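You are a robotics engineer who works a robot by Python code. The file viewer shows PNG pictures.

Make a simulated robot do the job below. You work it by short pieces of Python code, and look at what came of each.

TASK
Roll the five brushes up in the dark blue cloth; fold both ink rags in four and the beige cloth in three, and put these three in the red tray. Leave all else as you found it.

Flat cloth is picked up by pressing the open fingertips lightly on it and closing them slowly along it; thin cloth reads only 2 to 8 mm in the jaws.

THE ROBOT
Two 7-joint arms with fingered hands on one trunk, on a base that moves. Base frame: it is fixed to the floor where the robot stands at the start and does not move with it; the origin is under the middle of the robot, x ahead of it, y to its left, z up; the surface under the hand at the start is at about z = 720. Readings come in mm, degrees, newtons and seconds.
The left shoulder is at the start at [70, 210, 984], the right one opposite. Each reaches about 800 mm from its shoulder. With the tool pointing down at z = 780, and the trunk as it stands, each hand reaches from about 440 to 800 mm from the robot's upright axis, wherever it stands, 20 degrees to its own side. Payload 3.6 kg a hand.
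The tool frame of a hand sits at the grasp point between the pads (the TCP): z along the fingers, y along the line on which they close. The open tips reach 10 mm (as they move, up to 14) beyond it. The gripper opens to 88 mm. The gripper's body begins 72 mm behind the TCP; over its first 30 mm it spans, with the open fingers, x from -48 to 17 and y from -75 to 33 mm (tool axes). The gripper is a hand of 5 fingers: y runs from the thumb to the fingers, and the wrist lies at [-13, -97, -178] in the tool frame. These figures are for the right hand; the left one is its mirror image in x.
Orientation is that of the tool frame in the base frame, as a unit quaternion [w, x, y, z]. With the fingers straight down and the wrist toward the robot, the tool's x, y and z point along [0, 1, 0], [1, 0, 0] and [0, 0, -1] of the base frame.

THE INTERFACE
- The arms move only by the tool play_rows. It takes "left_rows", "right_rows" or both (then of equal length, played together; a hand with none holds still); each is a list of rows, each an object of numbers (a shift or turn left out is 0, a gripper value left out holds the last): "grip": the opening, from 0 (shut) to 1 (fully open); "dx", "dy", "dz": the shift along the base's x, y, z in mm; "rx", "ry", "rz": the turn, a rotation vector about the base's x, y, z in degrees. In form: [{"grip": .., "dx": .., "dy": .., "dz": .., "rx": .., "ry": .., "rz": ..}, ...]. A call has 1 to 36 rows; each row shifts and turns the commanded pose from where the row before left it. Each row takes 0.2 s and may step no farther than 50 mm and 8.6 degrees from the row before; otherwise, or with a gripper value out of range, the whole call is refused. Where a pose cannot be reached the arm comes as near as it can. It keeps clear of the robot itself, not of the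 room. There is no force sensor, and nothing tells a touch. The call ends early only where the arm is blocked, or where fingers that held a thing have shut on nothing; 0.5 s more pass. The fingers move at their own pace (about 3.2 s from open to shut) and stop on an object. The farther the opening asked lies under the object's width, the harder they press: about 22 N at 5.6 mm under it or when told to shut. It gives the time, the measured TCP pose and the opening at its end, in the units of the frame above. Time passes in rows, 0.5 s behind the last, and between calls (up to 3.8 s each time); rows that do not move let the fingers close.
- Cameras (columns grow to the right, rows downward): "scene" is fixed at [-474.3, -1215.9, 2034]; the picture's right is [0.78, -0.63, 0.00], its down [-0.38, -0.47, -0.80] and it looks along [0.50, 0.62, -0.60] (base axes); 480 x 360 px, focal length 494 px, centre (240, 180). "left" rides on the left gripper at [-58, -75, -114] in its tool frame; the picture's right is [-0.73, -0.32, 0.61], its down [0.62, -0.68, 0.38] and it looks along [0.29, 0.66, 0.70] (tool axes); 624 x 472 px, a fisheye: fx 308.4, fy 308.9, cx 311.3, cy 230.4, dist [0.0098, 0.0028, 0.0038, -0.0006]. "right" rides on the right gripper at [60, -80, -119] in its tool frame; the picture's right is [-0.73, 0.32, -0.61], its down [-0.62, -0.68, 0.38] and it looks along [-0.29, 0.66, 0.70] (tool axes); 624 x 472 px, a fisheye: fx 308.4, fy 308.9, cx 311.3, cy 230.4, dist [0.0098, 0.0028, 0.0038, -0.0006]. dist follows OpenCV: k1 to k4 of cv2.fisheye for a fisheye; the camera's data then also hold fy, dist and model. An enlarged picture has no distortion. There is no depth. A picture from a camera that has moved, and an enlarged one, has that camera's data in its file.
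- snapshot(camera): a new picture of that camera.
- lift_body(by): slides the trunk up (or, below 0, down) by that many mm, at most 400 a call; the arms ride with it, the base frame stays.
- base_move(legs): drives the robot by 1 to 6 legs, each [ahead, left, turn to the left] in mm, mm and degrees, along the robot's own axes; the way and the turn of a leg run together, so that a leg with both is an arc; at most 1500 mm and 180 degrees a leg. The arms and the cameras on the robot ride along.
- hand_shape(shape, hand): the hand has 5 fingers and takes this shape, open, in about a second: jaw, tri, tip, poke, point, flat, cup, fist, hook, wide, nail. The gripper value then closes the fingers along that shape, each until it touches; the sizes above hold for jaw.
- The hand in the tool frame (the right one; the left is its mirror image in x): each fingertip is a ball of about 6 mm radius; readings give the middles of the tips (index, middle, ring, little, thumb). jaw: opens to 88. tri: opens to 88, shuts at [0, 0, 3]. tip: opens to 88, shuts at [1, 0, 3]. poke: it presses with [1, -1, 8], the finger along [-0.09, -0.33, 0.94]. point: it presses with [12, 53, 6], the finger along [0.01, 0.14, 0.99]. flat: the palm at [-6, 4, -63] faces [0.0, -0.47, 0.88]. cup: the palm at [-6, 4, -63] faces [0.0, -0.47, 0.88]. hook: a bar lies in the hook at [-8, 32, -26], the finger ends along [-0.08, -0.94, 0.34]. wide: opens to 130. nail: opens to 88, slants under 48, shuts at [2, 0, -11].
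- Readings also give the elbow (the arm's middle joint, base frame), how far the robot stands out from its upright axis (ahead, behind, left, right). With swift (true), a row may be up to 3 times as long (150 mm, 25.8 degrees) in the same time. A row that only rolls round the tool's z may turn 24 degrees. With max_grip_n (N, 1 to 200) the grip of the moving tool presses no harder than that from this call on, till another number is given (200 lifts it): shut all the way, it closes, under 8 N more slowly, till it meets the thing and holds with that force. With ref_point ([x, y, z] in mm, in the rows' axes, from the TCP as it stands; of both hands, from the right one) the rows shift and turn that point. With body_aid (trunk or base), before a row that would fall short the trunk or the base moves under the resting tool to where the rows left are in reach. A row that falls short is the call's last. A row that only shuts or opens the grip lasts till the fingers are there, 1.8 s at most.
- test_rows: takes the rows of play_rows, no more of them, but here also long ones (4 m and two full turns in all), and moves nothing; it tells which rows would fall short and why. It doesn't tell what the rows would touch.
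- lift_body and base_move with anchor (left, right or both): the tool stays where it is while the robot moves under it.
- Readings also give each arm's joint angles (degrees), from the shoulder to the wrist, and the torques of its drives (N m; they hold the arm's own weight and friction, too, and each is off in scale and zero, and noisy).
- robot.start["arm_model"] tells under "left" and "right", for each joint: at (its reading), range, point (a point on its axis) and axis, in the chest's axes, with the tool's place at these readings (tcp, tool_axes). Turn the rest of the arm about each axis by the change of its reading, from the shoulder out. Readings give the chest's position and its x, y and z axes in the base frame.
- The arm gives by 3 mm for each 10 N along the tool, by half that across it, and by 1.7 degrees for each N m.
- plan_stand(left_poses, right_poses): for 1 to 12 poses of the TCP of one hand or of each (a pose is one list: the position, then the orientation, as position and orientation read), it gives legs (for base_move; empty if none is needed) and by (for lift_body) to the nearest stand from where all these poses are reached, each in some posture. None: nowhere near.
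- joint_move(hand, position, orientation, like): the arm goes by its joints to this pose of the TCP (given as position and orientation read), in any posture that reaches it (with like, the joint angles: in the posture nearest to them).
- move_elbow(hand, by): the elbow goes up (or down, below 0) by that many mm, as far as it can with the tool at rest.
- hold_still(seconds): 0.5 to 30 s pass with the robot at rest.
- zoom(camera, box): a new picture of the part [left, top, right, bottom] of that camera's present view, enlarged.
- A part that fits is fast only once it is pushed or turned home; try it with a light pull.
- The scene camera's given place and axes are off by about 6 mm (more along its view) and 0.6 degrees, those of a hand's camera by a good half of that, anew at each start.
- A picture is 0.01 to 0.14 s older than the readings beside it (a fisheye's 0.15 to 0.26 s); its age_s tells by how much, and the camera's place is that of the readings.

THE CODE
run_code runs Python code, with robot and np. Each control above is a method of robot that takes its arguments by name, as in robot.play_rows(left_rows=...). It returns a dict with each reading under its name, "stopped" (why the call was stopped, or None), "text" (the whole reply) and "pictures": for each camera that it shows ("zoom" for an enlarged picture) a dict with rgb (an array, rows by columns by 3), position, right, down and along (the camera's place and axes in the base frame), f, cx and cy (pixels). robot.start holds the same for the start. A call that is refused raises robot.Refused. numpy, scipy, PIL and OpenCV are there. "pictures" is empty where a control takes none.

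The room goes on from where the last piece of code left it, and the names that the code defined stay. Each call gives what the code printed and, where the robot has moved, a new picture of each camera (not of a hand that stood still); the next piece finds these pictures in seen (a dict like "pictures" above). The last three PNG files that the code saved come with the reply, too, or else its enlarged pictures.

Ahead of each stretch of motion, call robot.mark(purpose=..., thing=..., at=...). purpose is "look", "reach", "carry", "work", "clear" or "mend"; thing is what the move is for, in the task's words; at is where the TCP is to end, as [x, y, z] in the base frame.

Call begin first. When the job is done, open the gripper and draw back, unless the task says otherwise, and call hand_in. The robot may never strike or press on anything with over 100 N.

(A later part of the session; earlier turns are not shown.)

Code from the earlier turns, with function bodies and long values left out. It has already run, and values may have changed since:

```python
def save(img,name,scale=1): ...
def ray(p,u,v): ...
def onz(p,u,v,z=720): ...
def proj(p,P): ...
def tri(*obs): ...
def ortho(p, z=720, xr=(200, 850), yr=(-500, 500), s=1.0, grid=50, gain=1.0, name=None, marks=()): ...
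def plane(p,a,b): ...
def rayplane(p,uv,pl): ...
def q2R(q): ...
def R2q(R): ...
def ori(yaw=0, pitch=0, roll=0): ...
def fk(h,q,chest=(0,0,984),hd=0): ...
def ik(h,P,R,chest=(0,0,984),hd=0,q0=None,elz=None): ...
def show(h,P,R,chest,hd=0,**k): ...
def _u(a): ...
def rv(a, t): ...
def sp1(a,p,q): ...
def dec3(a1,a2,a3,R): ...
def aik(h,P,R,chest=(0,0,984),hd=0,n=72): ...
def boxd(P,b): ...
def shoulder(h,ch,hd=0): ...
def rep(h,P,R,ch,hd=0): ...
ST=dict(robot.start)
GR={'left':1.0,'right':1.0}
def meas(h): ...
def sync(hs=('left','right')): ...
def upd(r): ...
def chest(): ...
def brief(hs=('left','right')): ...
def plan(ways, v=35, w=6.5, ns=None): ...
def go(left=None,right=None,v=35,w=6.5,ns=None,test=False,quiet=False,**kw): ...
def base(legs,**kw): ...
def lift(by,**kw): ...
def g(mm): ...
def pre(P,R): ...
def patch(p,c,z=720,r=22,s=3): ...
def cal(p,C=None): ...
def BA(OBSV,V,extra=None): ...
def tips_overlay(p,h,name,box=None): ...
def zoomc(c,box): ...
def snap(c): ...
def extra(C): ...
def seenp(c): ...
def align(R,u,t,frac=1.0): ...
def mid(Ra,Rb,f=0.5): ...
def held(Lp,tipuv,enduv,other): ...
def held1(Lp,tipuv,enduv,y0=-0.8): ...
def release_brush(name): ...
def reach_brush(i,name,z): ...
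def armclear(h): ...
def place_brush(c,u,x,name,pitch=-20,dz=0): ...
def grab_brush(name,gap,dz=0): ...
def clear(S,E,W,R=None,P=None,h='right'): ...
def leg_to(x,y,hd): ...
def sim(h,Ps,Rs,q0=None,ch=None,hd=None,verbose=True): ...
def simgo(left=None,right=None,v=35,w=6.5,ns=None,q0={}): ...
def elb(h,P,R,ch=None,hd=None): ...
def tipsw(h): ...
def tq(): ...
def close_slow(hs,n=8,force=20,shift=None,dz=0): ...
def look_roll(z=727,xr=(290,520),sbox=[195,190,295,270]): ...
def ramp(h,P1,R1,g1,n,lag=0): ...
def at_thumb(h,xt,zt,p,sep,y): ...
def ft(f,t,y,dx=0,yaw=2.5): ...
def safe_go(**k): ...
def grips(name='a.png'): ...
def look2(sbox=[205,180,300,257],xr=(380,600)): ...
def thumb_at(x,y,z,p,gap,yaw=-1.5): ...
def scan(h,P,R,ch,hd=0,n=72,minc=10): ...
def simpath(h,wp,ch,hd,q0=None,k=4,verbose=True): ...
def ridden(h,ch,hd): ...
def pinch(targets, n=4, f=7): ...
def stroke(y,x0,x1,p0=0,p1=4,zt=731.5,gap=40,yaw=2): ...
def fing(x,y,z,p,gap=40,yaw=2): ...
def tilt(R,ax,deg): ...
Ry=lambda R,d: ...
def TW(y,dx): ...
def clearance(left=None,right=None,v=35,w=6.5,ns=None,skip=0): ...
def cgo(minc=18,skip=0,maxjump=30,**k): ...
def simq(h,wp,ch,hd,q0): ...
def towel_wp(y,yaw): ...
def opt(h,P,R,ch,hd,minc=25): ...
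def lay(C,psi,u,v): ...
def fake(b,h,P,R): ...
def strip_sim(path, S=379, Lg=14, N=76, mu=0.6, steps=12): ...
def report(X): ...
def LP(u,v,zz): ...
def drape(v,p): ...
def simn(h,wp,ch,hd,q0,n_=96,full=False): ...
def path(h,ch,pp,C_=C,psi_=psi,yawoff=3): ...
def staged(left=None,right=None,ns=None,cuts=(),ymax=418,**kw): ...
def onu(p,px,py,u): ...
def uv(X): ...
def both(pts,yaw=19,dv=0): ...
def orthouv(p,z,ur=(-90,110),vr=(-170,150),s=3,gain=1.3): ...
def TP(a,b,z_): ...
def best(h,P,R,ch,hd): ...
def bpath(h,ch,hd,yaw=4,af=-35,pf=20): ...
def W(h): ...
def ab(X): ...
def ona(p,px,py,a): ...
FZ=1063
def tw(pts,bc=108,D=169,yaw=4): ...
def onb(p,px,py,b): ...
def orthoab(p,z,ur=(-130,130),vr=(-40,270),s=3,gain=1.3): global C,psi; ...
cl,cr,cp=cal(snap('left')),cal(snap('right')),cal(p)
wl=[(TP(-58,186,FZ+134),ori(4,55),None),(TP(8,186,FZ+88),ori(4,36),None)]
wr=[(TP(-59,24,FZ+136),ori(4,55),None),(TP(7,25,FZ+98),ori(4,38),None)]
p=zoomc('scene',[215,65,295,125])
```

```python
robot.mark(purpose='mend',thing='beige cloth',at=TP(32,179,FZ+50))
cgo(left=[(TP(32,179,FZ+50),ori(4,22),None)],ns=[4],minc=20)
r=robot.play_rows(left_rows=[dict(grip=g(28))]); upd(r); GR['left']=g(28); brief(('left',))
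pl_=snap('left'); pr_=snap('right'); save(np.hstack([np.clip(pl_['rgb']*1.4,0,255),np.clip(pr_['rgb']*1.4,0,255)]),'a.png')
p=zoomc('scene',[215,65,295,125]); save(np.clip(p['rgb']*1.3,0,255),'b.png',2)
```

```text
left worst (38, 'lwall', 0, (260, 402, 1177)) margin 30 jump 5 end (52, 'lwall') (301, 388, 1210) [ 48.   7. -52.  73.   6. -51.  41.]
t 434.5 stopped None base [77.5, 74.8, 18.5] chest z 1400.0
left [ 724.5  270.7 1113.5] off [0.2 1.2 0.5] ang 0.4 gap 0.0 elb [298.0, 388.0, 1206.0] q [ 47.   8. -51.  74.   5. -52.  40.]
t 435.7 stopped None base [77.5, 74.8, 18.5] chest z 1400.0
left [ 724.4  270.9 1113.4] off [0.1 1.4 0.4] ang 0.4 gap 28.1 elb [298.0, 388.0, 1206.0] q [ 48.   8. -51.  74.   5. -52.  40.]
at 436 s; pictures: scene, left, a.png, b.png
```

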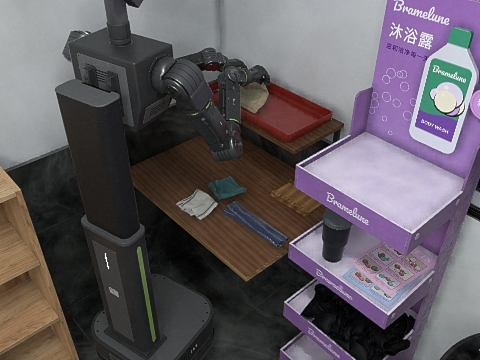

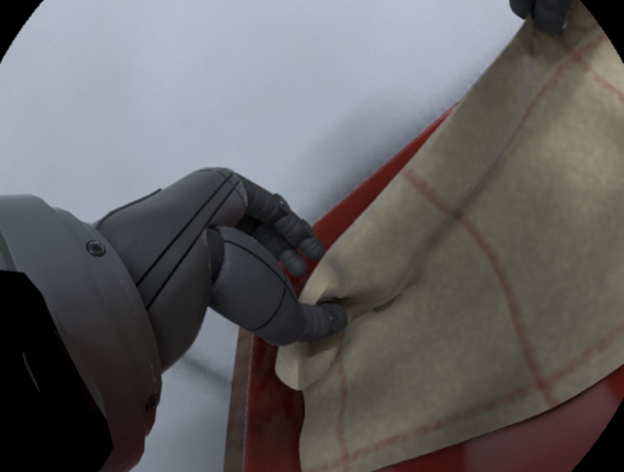

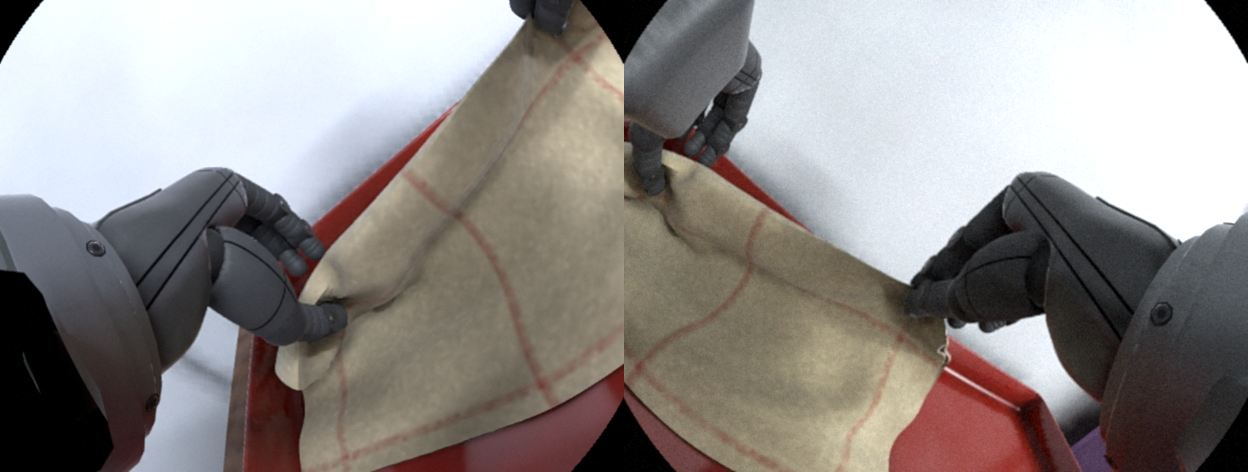

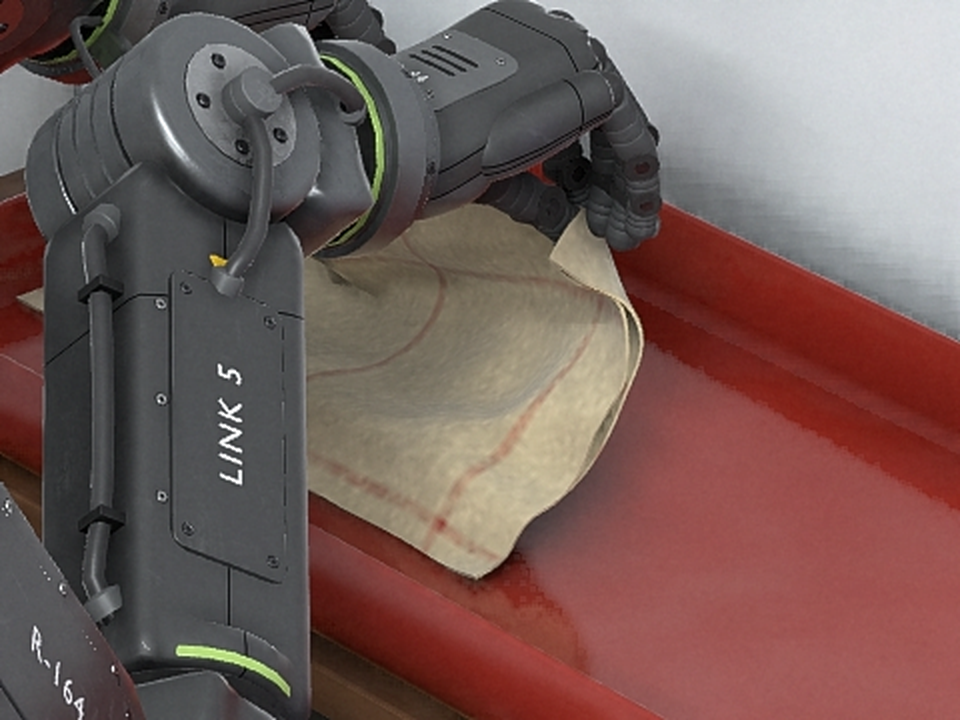

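```python
zl=cal(zoomc('left',[240,200,440,400])); zr=cal(zoomc('right',[0,100,150,250]))
save(np.hstack([np.clip(zl['rgb']*1.6,0,255),np.clip(zr['rgb']*1.6,0,255)]),'a.png',1.0)
print([ab(t) for t in tipsw('left')])
```

```text
[array([  51.6,  175.1, 1117.4]), array([  51.4,  189.6, 1118. ]), array([  50.4,  203.9, 1120.9]), array([  48.2,  216.6, 1131.5]), array([  13.5,  179.8, 1103.4])]
at 436 s; pictures: a.png
```

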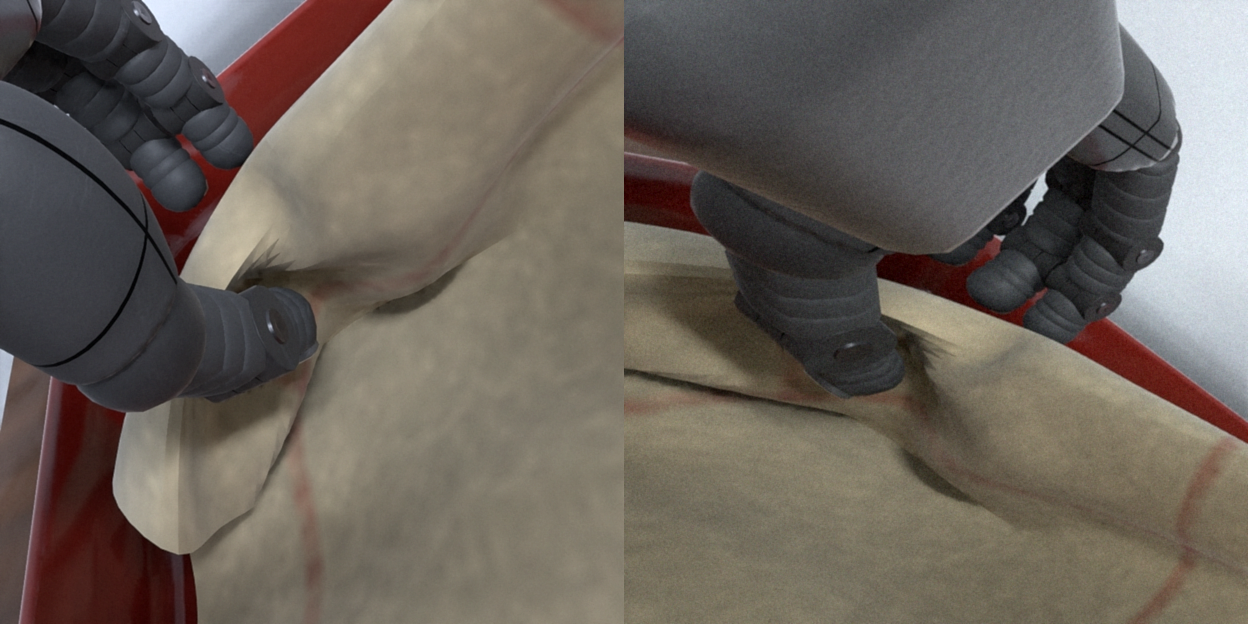

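```python
robot.mark(purpose='mend',thing='beige cloth',at=TP(29,179,FZ+48))
go(left=[(TP(28,179,FZ+48),None,0.0)],ns=[2],max_grip_n=9,quiet=True)
r=robot.play_rows(left_rows=[dict(grip=0.0)],max_grip_n=9); upd(r); brief(('left',))
wl=[(TP(14,185,FZ+130),ori(4,42),None),(TP(34,185,FZ+282),ori(4,72),None)]; wr=[(TP(14,24,FZ+135),ori(4,44),None),(TP(34,23,FZ+282),ori(4,72),None)]
clearance(left=wl,right=wr,ns=[4,7]); go(left=wl,right=wr,ns=[4,7],test=True)
```

```text
t 437.7 stopped None base [77.5, 74.8, 18.5] chest z 1400.0
left [ 720.6  270.1 1111. ] off [0.3 0.8 0. ] ang 0.4 gap 0.0 elb [295.0, 389.0, 1203.0] q [ 47.   8. -51.  75.   4. -52.  41.]
left worst (36, 'lwall', 4, (265, 404, 1181)) margin 27 jump 6 end (70, 'lwall') (281, 370, 1181) [ 40.   4. -36.  91. -43. -28.  60.]
right worst (85, 'shelf', 0, (348, -115, 1125)) margin 18 jump 3 end (111, 'shelf') (385, -103, 1146) [ 28.  13. -25. 111. -52. -48.  55.]
n 11 max step 28 ['every row is in reach']
at 438 s; pictures: scene, left
```

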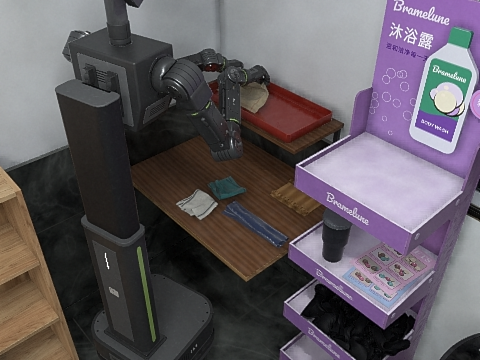

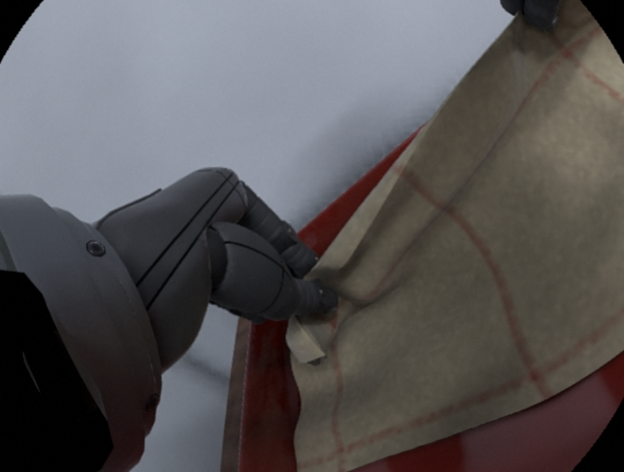

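```python
robot.mark(purpose='mend',thing='beige cloth',at=wl[-1][0])
cgo(left=wl,right=wr,ns=[4,7],minc=20,max_grip_n=10)
p=zoomc('scene',[205,40,315,122]); save(np.clip(p['rgb']*1.3,0,255),'a.png',2)
```

```text
left worst (36, 'lwall', 4, (265, 404, 1181)) margin 27 jump 6 end (70, 'lwall') (281, 370, 1181) [ 40.   4. -36.  91. -43. -28.  60.]
right worst (85, 'shelf', 0, (348, -115, 1125)) margin 18 jump 3 end (111, 'shelf') (385, -103, 1146) [ 28.  13. -25. 111. -52. -48.  55.]
t 440.8 stopped None base [77.5, 74.8, 18.5] chest z 1400.5
left [ 726.4  276.5 1345. ] off [0.5 0.9 0. ] ang 0.5 gap 0.0 elb [280.0, 377.0, 1184.0] q [ 41.   6. -37.  92. -43. -30.  61.]
right [ 734.8  113.9 1345.7] off [0.1 0.1 0.7] ang 0.2 gap 0.0 elb [388.0, -110.0, 1150.0] q [ 29.  14. -27. 111. -52. -50.  56.]
at 442 s; pictures: scene, right, left, a.png
```

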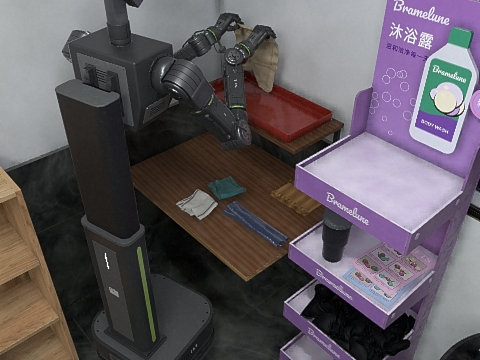

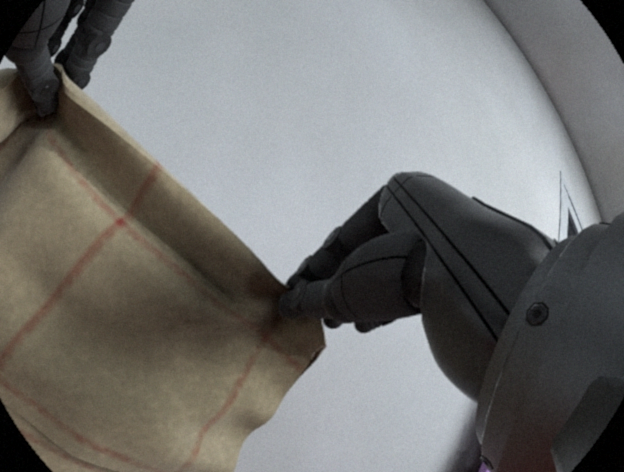

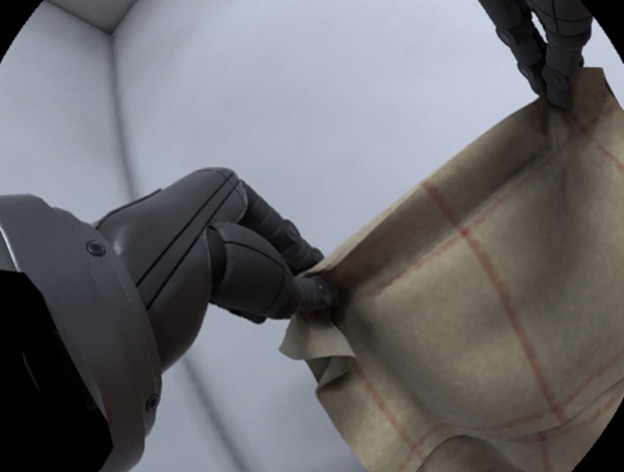

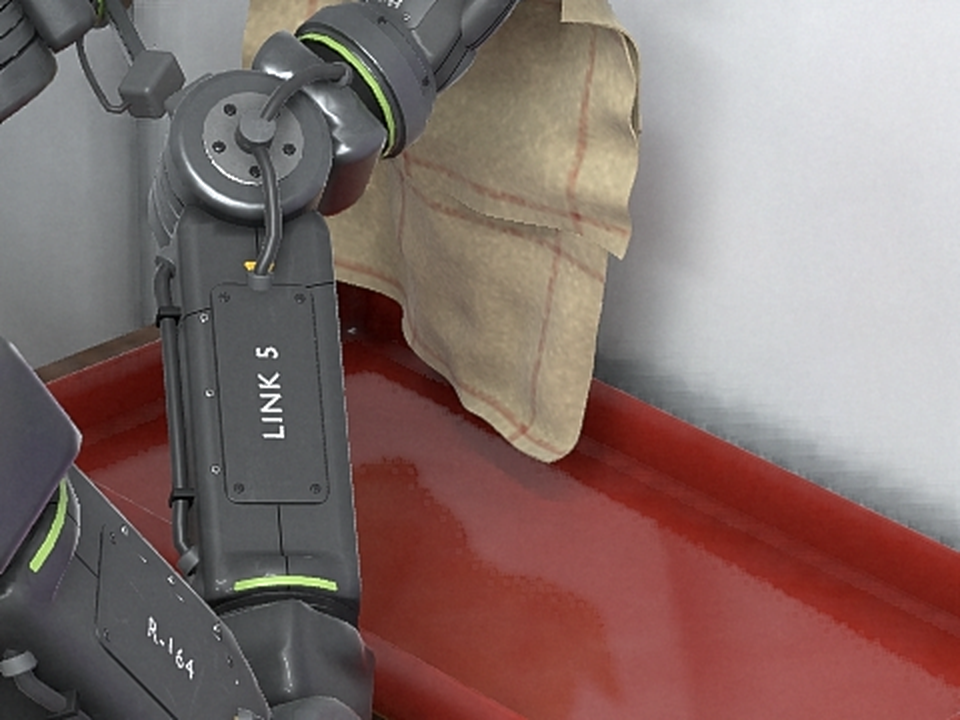

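```python
cl,cr,cp=cal(snap('left')),cal(snap('right')),cal(p)
for nm,a,b in (('cross',(466,233),(121,222)),):
    r_=tri((cl,*a),(cr,*b)); print(nm,r_[1], ab(r_[0]))
print('hem cross mid',[(r_[1],ab(r_[0])) for r_ in [tri((cl,557,412),(cp,405/2,160/2))]])
for nm,a,b,bs in (('R hem cross',575,214,(14,20)),('R hem corner',624,259,(-14,-8)),('R l1 cross',556,252,(14,20,26)),('R bottom cross',524,429,(20,30,40)),('R corner',553,462,(0,10,20)),('M l1 cross',405,190,(108,115)),('M bottom',404,322,(108,115)),('M bottom2',400,300,(115,125)),('left vis',337,281,(150,170))):
    print(nm,[onb(cp,a/2,b/2,bb).tolist() for bb in bs])
p4=zoomc('scene',[235,55,285,100]); save(np.clip(p4['rgb']*1.4,0,255),'a.png',2)
```

```text
cross [0.8, 0.8] [  38.5  111.7 1320.5]
hem cross mid [([3.2, 3.2], array([  37.9,  122.5, 1221.9]))]
R hem cross [[38.3, 14.0, 1228.9], [44.5, 20.0, 1225.0]]
R hem corner [[41.8, -14.0, 1216.2], [48.1, -8.0, 1212.1]]
R l1 cross [[27.4, 14.0, 1214.1], [33.5, 20.0, 1210.2], [39.6, 26.0, 1206.3]]
R bottom cross [[17.7, 20.0, 1128.5], [27.8, 30.0, 1121.3], [37.8, 40.0, 1114.1]]
R corner [[17.1, 0.0, 1119.9], [27.3, 10.0, 1112.5], [37.5, 20.0, 1105.1]]
M l1 cross [[23.3, 108.0, 1213.1], [29.9, 115.0, 1208.9]]
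M bottom [[24.4, 108.0, 1147.5], [31.0, 115.0, 1142.9]]
M bottom2 [[28.1, 115.0, 1154.9], [37.5, 125.0, 1148.5]]
left vis [[20.2, 150.0, 1154.6], [38.5, 170.0, 1141.9]]
at 444 s; pictures: a.png
```

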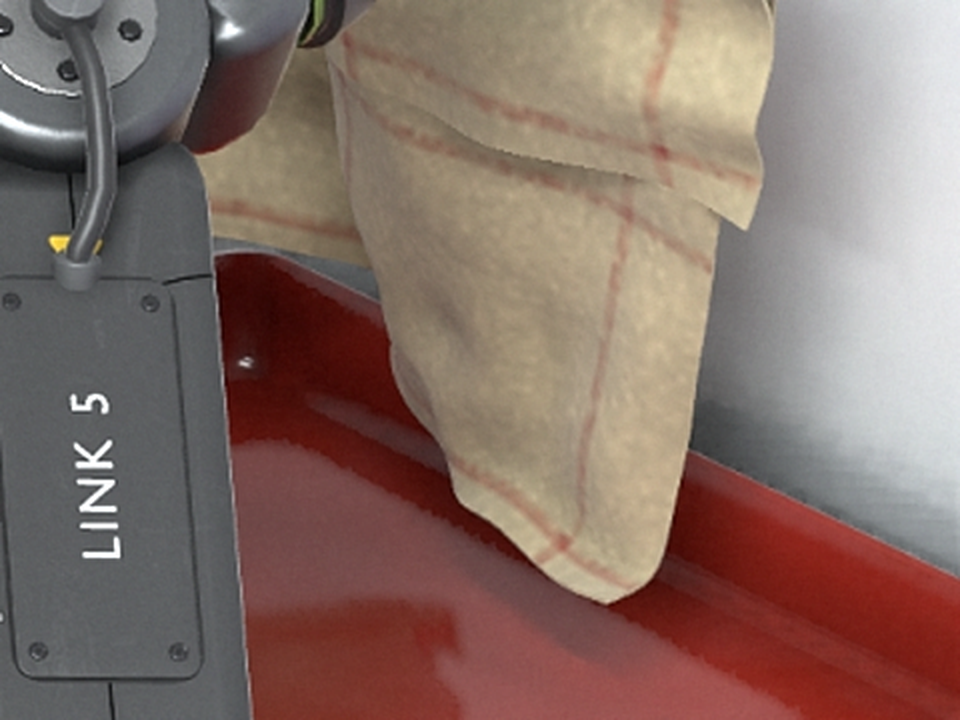

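```python
wl,wr=tw([(52,236,52,253,68),(38,221,38,238,66),(-6,192,-6,208,63),(-104,126,-105,139,60)],bc=104,D=165)
ns=[3,2,4,8]
res=clearance(left=wl,right=wr,ns=ns); r=go(left=wl,right=wr,ns=ns,test=True)
assert all(c>=20 and j<=35 for c,m,j in res.values()) and 'every row is in reach' in r['text']
robot.mark(purpose='mend',thing='beige cloth',at=wl[-1][0])
safe_go(left=wl,right=wr,ns=ns,max_grip_n=10)
p=zoomc('scene',[205,60,295,127]); save(np.clip(p['rgb']*1.3,0,255),'a.png',2)
```

```text
left worst (43, 'lwall', 17, (135, 397, 1115)) margin 26 jump 4 end (43, 'lwall') (135, 397, 1115) [ 12.  18. -41. 115. -48. -35.  64.]
right worst (101, 'shelf', 3, (390, -110, 1150)) margin 16 jump 2 end (131, 'shelf') (287, -176, 1111) [  5.  21. -41. 126. -65. -65.  66.]
n 17 max step 22 ['every row is in reach']
t 448.1 stopped None base [77.5, 74.8, 18.5] chest z 1400.2
left [ 588.   271.1 1189.8] off [-0.1  1.8  0.8] ang 0.2 gap 0.0 elb [132.0, 395.0, 1113.0] q [ 12.  18. -40. 115. -48. -35.  62.]
right [ 596.3  105.4 1202.9] off [0.3 0.4 0.9] ang 0.5 gap 0.0 elb [253.0, -156.0, 1100.0] q [  0.  15. -35. 126. -66. -57.  62.]
at 449 s; pictures: scene, right, left, a.png
```

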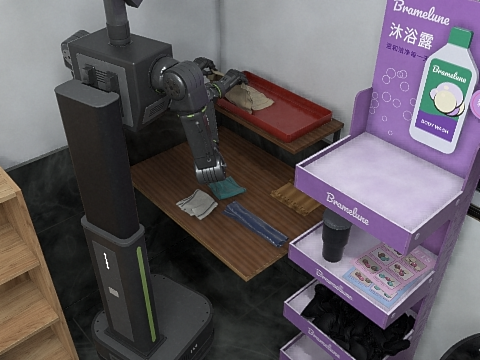

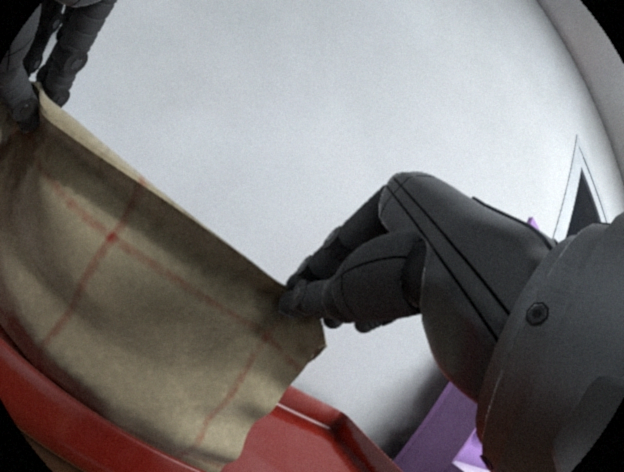

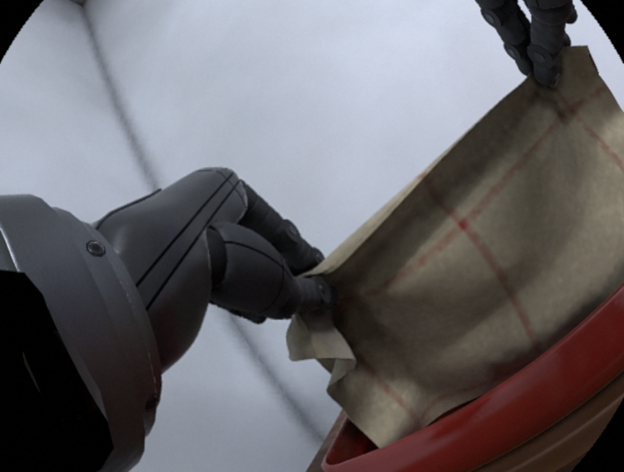

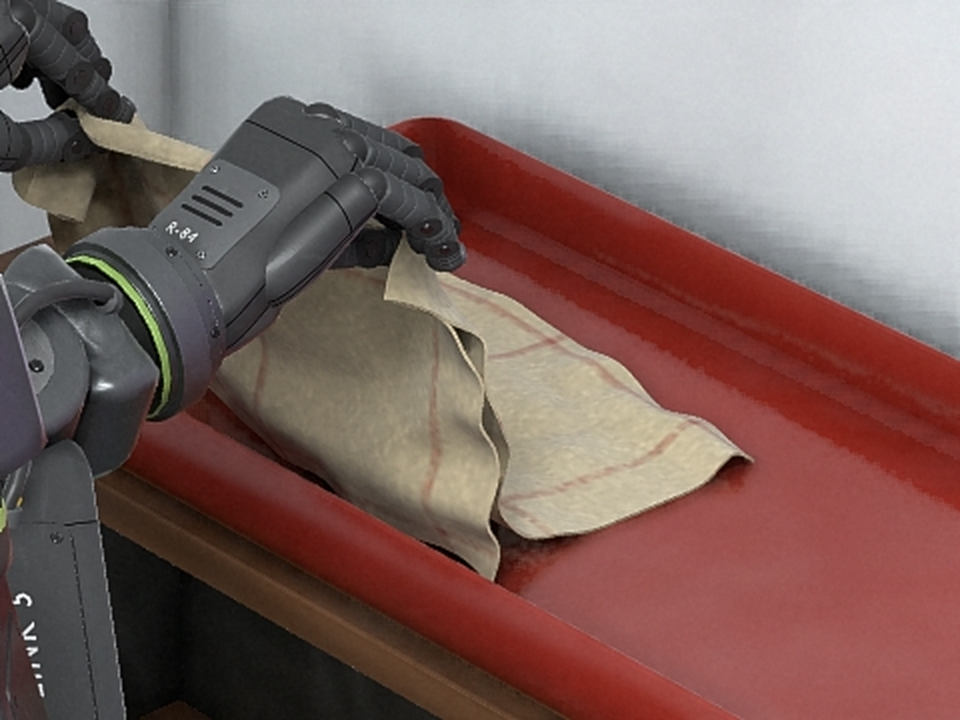

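```python
cp=cal(p)
for nm,a,b in (('corner',752,461),('edge',665,405),('edge mid',565,335),('edge L',470,282),('belly',522,537),('top corner',494,582)):
    print(nm,ab(onz(cp,a/2,b/2,1065)))
wl,wr=tw([(-82,118,-83,130,55),(-15,74,-15,82,40),(38,40,38,42,26)],bc=104,D=165)
ns=[3,5,5]
res=clearance(left=wl,right=wr,ns=ns); r=go(left=wl,right=wr,ns=ns,test=True)
assert all(c>=20 and j<=35 for c,m,j in res.values()) and 'every row is in reach' in r['text']
robot.mark(purpose='mend',thing='beige cloth',at=wl[-1][0])
safe_go(left=wl,right=wr,ns=ns,max_grip_n=10)
p=zoomc('scene',[215,65,295,125]); save(np.clip(p['rgb']*1.3,0,255),'a.png',2)
```

```text
corner [  52.2   -8.5 1065. ]
edge [  58.6   45.4 1065. ]
edge mid [  69.6  113.2 1065. ]
edge L [  72.4  171.7 1065. ]
belly [ -53.3    6.5 1065. ]
top corner [ -83.7  -11.  1065. ]
left worst (33, 'lwall', 4, (174, 407, 1130)) margin 30 jump 5 end (53, 'lwall') (293, 387, 1200) [ 46.   7. -51.  71.   0. -45.  43.]
right worst (55, 'shelf', 13, (369, -101, 1136)) margin 18 jump 5 end (55, 'shelf') (369, -101, 1136) [ 25.  11. -24.  95. -20. -63.  43.]
n 13 max step 19 ['every row is in reach']
t 452.2 stopped None base [77.5, 74.8, 18.5] chest z 1400.5
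left [ 729.8  278.1 1103. ] off [-0.1  0.8  0. ] ang 0.4 gap 0.0 elb [289.0, 386.0, 1196.0] q [ 45.   7. -49.  73.  -0. -46.  42.]
right [ 738.4  112.7 1105.3] off [-0.4  0.2  0.3] ang 0.3 gap 0.0 elb [369.0, -106.0, 1137.0] q [ 25.  12. -25.  95. -19. -64.  44.]
at 452 s; pictures: scene, right, left, a.png
```

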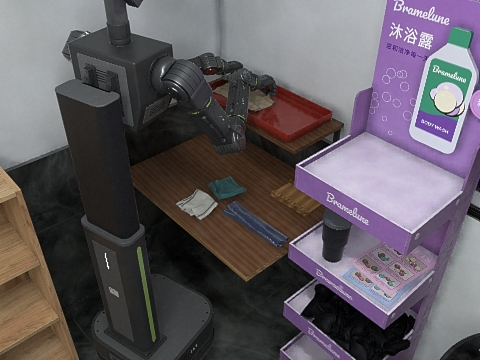

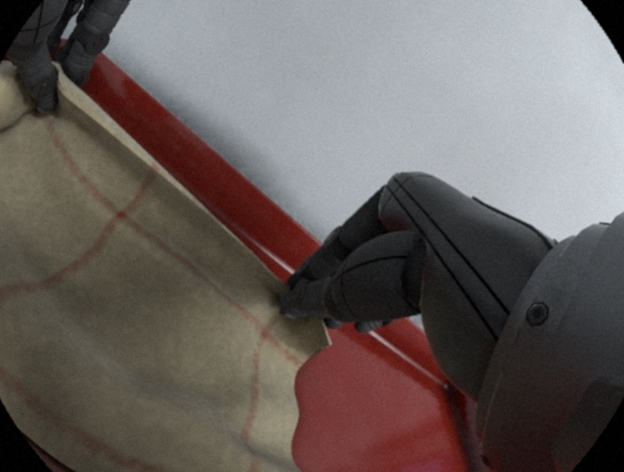

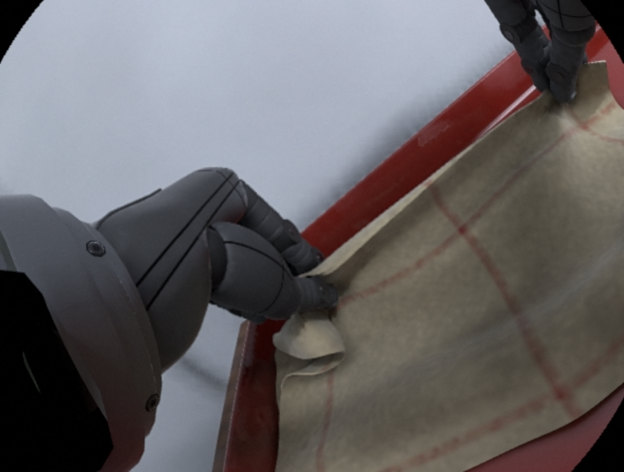

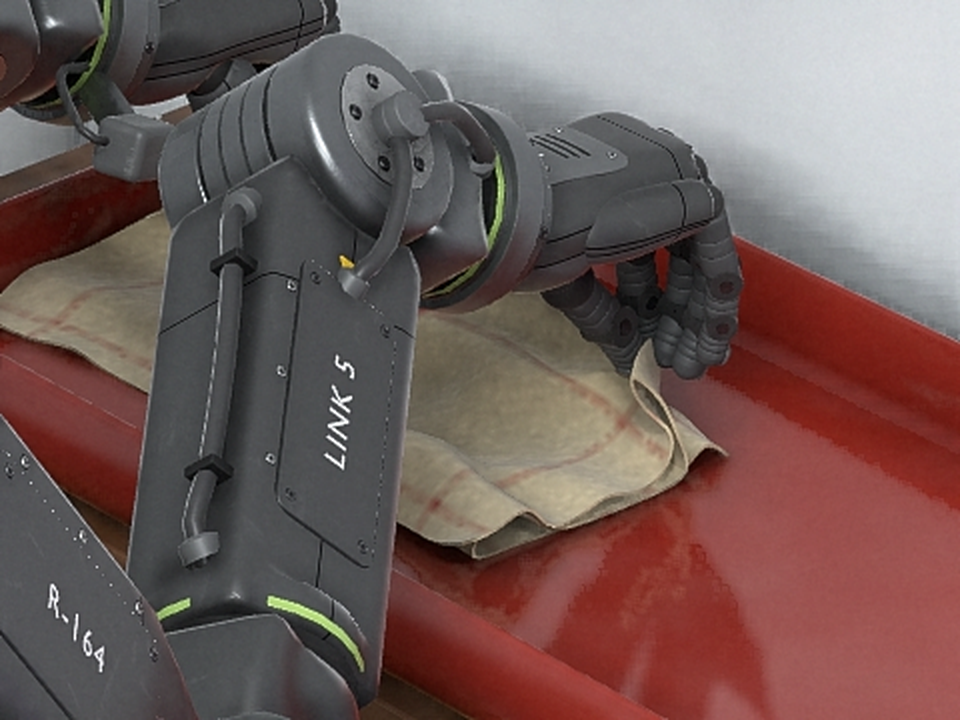

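```python
wl,wr=tw([(61,20.5,59,20.5,19)],bc=104,D=165)
robot.mark(purpose='mend',thing='beige cloth',at=wl[-1][0])
cgo(left=wl,right=wr,ns=[3],minc=20)
wl,wr=tw([(76,24,74,24,19),(66,70,66,70,26)],bc=104,D=165)
robot.mark(purpose='clear',thing='beige cloth',at=wl[-1][0])
r=robot.play_rows(left_rows=[dict(grip=g(20))],right_rows=[dict(grip=g(20))]); upd(r); GR['left']=GR['right']=g(20)
cgo(left=wl,right=wr,ns=[3,3],minc=20)
p=zoomc('scene',[215,65,295,125]); save(np.clip(p['rgb']*1.3,0,255),'a.png',2)
```

```text
left worst (49, 'shelf', 3, (323, 364, 1227)) margin 25 jump 6 end (49, 'shelf') (323, 364, 1227) [ 52.   2. -51.  56.   9. -43.  37.]
right worst (47, 'shelf', 3, (391, -88, 1151)) margin 17 jump 3 end (47, 'shelf') (391, -88, 1151) [ 30.  10. -23.  85. -13. -64.  40.]
t 454.2 stopped None base [77.5, 74.8, 18.5] chest z 1400.2
left [ 753.1  278.8 1083.6] off [0.3 0.3 0.1] ang 0.3 gap 0.0 elb [319.0, 366.0, 1223.0] q [ 51.   2. -50.  58.   8. -44.  36.]
right [ 759.6  113.4 1084.1] off [-0.2 -0.3  0.6] ang 0.1 gap 0.0 elb [394.0, -98.0, 1154.0] q [ 31.  12. -26.  86. -12. -65.  42.]
left worst (49, 'shelf', 0, (322, 362, 1225)) margin 21 jump 7 end (69, 'lwall') (316, 372, 1221) [ 51.   3. -47.  64.   4. -45.  38.]
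right worst (47, 'shelf', 0, (396, -96, 1154)) margin 16 jump 4 end (68, 'shelf') (401, -101, 1158) [ 32.  13. -26.  91. -15. -65.  43.]
t 457.8 stopped None base [77.5, 74.8, 18.5] chest z 1400.9
left [ 757.6  279.7 1132.9] off [-0.2  0.9 -0.1] ang 0.2 gap 20.2 elb [314.0, 380.0, 1224.0] q [ 51.   5. -50.  66.   4. -46.  40.]
right [ 766.6  114.4 1132.8] off [-0.1  0.4 -0.2] ang 0.3 gap 21.9 elb [397.0, -100.0, 1157.0] q [ 31.  13. -25.  91. -15. -65.  42.]
at 458 s; pictures: scene, right, left, a.png
```

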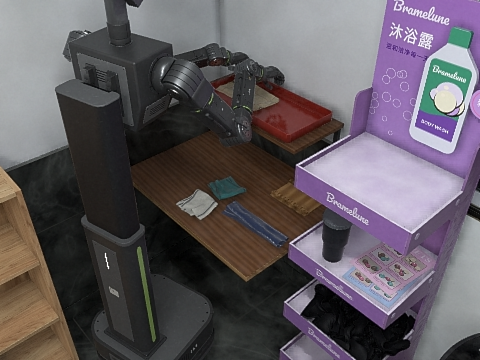

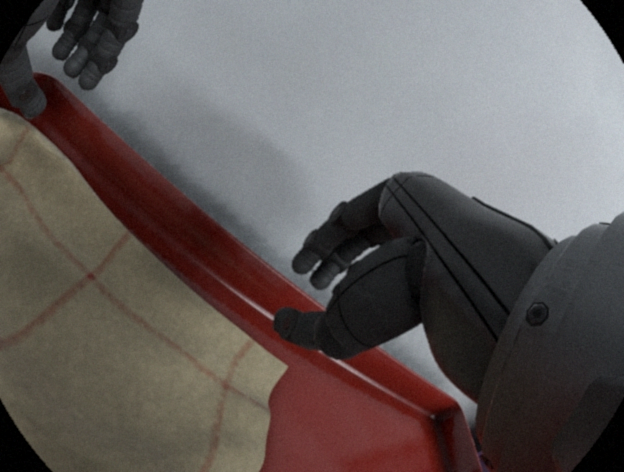

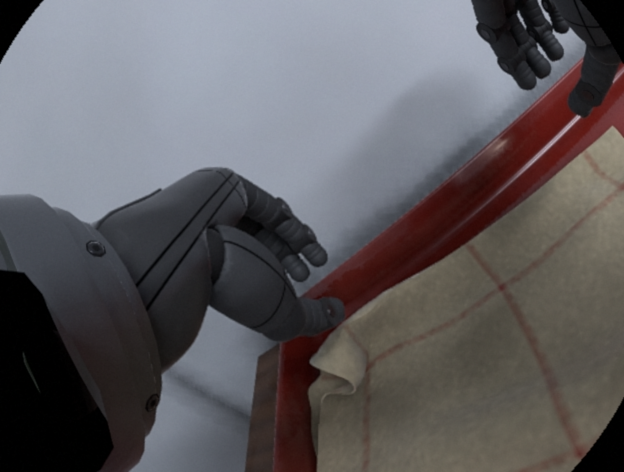

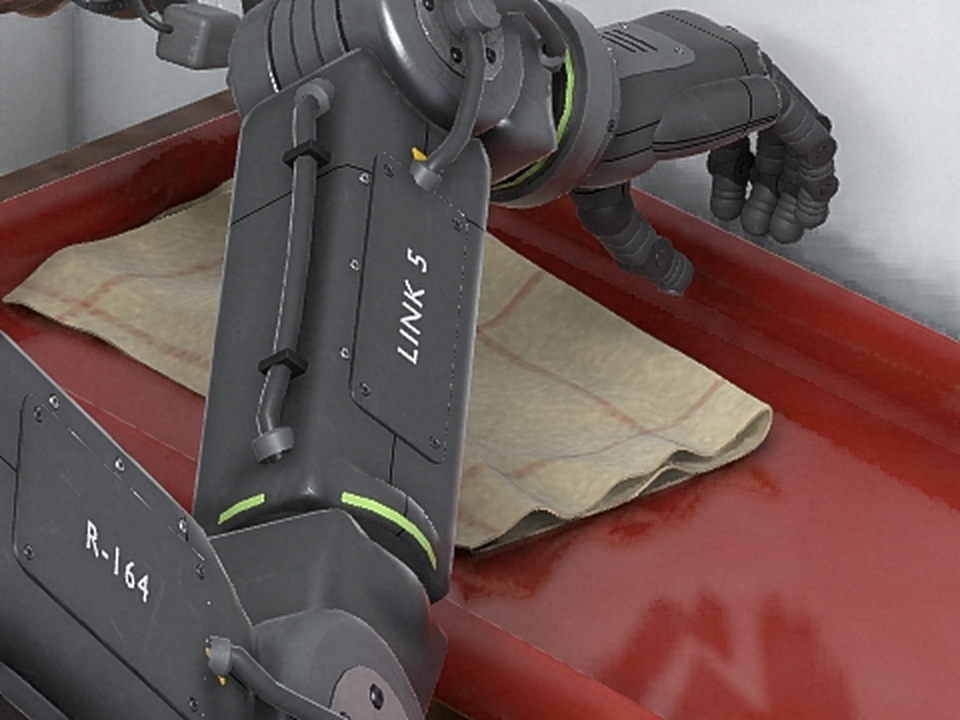

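```python
p=cal(zoomc('scene',[170,165,255,229])); save(np.clip(p['rgb']*1.15,0,255),'a.png',2)
ortho(p,z=728,xr=(260,620),yr=(-20,220),s=3,grid=25,name='b.png',gain=1.15)
```

```text
at 458 s; pictures: a.png, b.png
```

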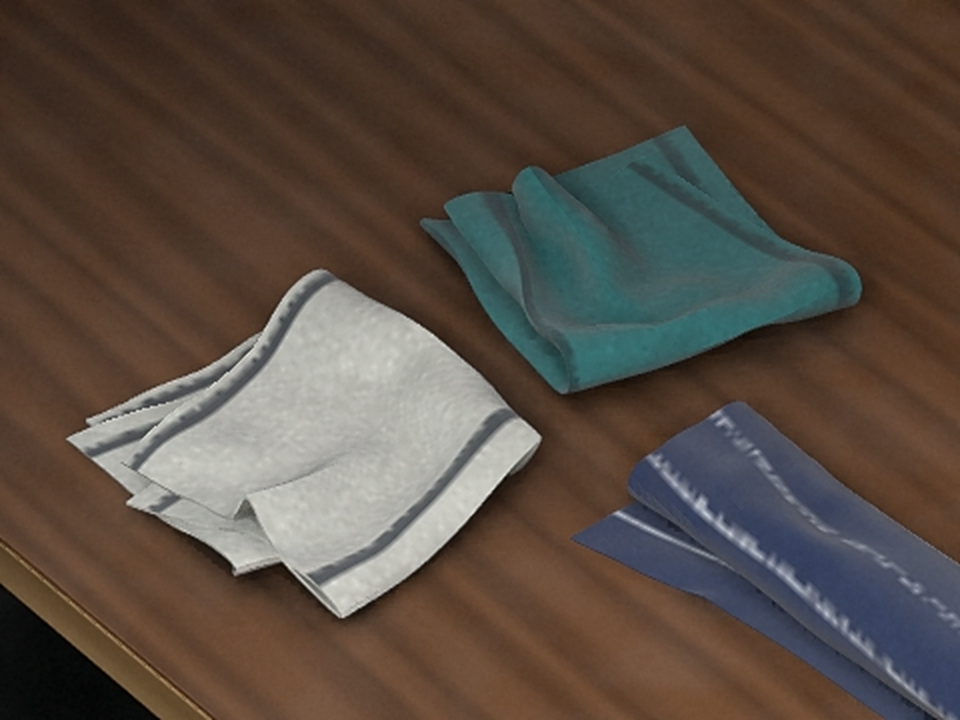

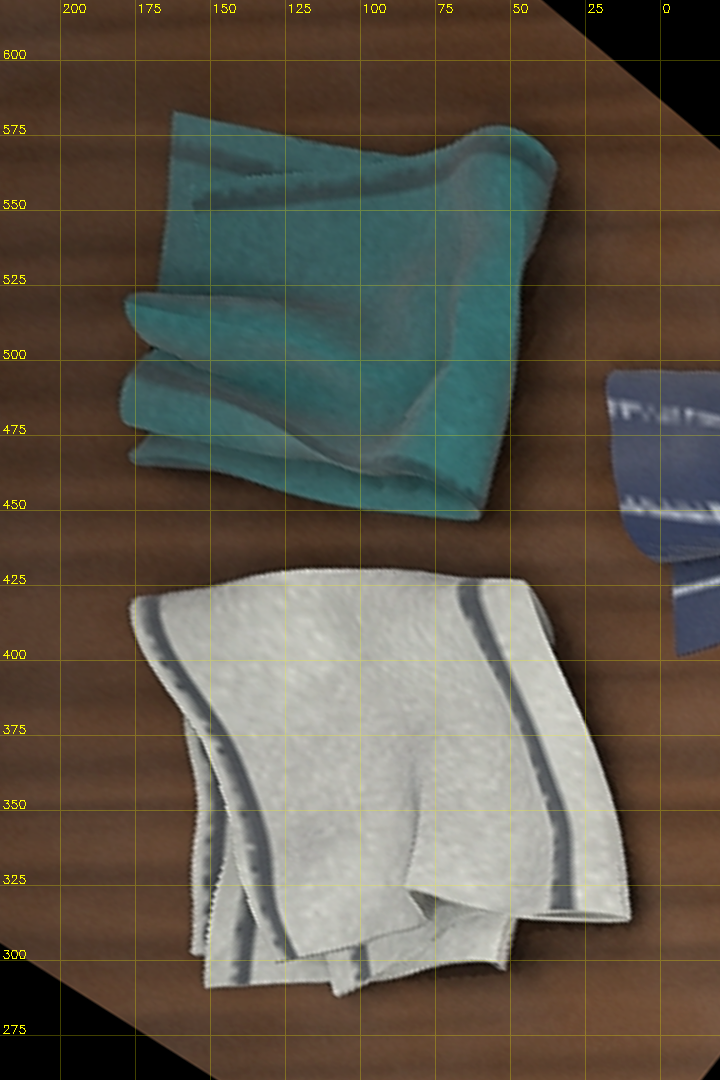

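```python
RL=20
def pair(Pc,yaw,p_,D=80,rl=RL):
    e=np.array([-np.sin(np.radians(yaw)),np.cos(np.radians(yaw)),0]); Pc=np.array(Pc,float)
    return {'left':(Pc+e*D/2,ori(yaw,p_,-rl)),'right':(Pc-e*D/2,ori(yaw,p_,rl))}
def pw(pts,D=80,rl=RL):
    o={'left':[],'right':[]}
    for t in pts:
        q=pair(t[0],t[1],t[2],D,rl)
        for h in o: o[h].append((q[h][0],q[h][1],t[3] if len(t)>3 else None))
    return o
wp_white=[((430,95,860),2,15),((410,95,738),2,3),((420,80,880),2,22),((470,0,1080),2,52),((520,-60,1240),3,68),(TP(-108,-170,1255),3,64),(TP(-108,-170,FZ+130),3,55),(TP(15,-170,FZ+25),3,22)]
wp_teal=[((480,115,860),2,15),((465,115,735),2,0),((465,100,880),2,22),((480,70,1080),2,52),((515,40,1240),3,68),(TP(-100,-52,1255),3,64),(TP(90,-52,FZ+135),3,40),(TP(-20,-52,FZ+22),3,22)]
def seed(h,P,R,ch,hd):
    Q,E,Wr,mg=aik(h,P,R,ch,hd,n=96); 
    if len(Q)==0: return None
    q0=np.array(ST[h+'_joint angles']); return Q[np.argmin(((Q-q0)**2).sum(1)+2*np.maximum(0,15-mg)**2)]
for (bx,by,hd_) in ((60,20,0),(60,20,5),(60,-10,3),(100,10,0),(60,50,-5)):
    ch=(bx,by,1400); s=str((bx,by,hd_))
    for wp in (wp_white,wp_teal):
        o=pw(wp)
        for h in o:
            q0=seed(h,o[h][0][0],o[h][0][1],ch,hd_); s+=' '+str(simn(h,[w[:2] for w in o[h]],ch,hd_,q0) if q0 is not None else None)
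    print(s)
```

```text
(60, 20, 0) (47, 12, 21) (43, 9, 17) (52, 9, 15) (49, 10, 21)
(60, 20, 5) (48, 8, 15) (38, 6, 16) (52, 12, 15) (49, 9, 18)
(60, -10, 3) (47, 15, 16) (31, 7, 15) (52, 9, 15) (49, 8, 23)
(100, 10, 0) (44, 7, 48) (41, 3, 13) (52, 0, 155) (49, 8, 17)
(60, 50, -5) (46, 4, 32) (48, 12, 19) (52, 8, 18) (49, 14, 21)
at 458 s; pictures: none, as the robot has not moved
```

```python
ch=(60,20,1400)
for h in ('left','right'):
    P_,R_=ridden(h,ch,0); print(h,P_.round(0))
robot.mark(purpose='reach',thing='white ink rag',at=[410,135,738])
base([leg_to(60,20,0)])
```

```text
left [ 770.   -1. 1132.]
right [ 726. -161. 1132.]
t 459.7 stopped None base [59.7, 20.2, -0.3] chest z 1401.0
left [ 769.3   -2.4 1133.5] off [0. 0. 0.] ang 0.0 gap 20.2 elb [381.0, 234.0, 1224.0] q [ 51.   5. -50.  66.   4. -46.  40.]
right [ 725.6 -162.7 1133. ] off [0. 0. 0.] ang 0.0 gap 21.9 elb [307.0, -248.0, 1157.0] q [ 31.  13. -25.  91. -15. -65.  42.]
at 460 s; pictures: scene, right, left
```

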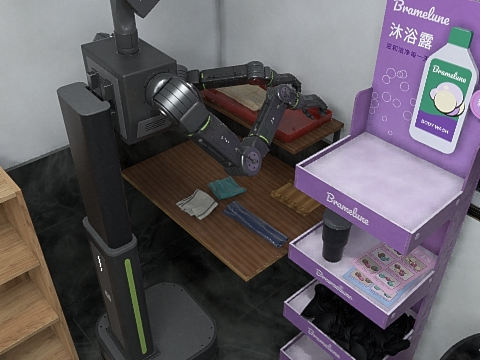

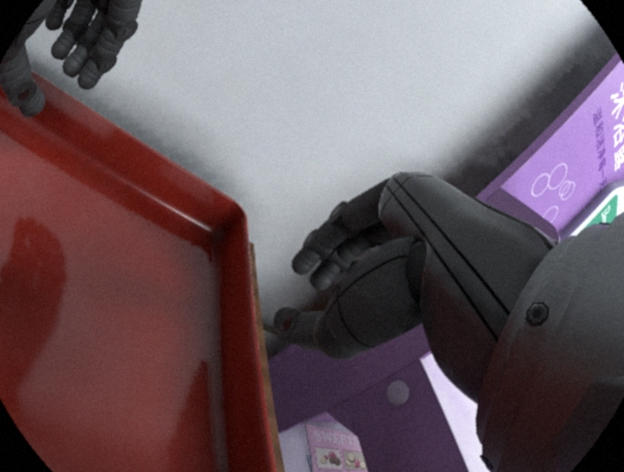

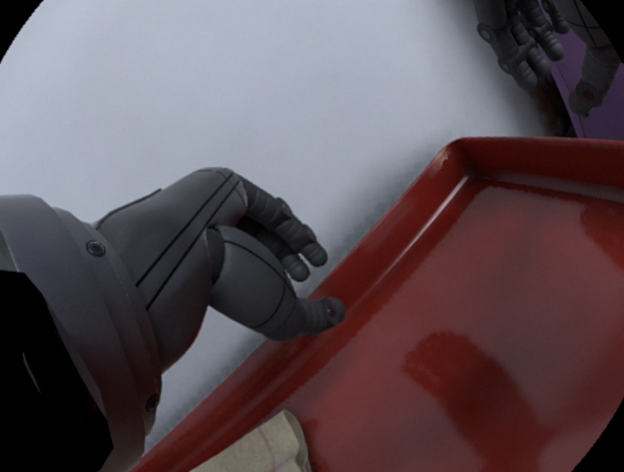

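```python
wl=[((640,55,1152),ori(-8,42,-3),g(30)),((500,108,1125),ori(-2,50,-9),g(30)),((450,134,950),ori(1,28,-16),g(30)),((406,137,800),ori(2,5,-20),g(30))]
wr=[((622,-95,1152),ori(-8,42,3),g(30)),((497,-20,1125),ori(-2,50,9),g(30)),((450,36,950),ori(1,28,16),g(30)),((409,55,800),ori(2,5,20),g(30))]
ns=[4,4,5,5]
res=clearance(left=wl,right=wr,ns=ns); r=go(left=wl,right=wr,ns=ns,test=True)
assert all(c>=25 and j<=35 for c,m,j in res.values()) and 'every row is in reach' in r['text']
robot.mark(purpose='reach',thing='white ink rag',at=wl[-1][0])
safe_go(left=wl,right=wr,ns=ns,max_grip_n=200)
p=zoomc('scene',[185,65,345,185]); save(np.clip(p['rgb']*1.2,0,255),'a.png',2)
```

```text
left worst (58, 'lwall', 11, (77, 382, 1139)) margin 13 jump 15 end (78, 'lwall') (113, 362, 1124) [ -8.  29. -46.  86. -30. -23.  88.]
right worst (83, 'shelf', 2, (265, -254, 1132)) margin 17 jump 8 end (182, 'table') (129, -212, 1094) [ -4.   8. -49.  76. -34. -29.  79.]
n 18 max step 44 ['every row is in reach']
t 464.6 stopped None base [59.7, 20.2, -0.3] chest z 1401.2
left [406.2 138.2 799.7] off [ 0.2  1.2 -0.3] ang 0.1 gap 29.4 elb [117.0, 367.0, 1125.0] q [ -7.  30. -48.  86. -31. -23.  91.]
right [409.3  56.5 800.2] off [0.3 1.5 0.2] ang 0.3 gap 31.1 elb [127.0, -210.0, 1094.0] q [ -4.   8. -49.  76. -35. -29.  79.]
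at 465 s; pictures: scene, right, left, a.png
```

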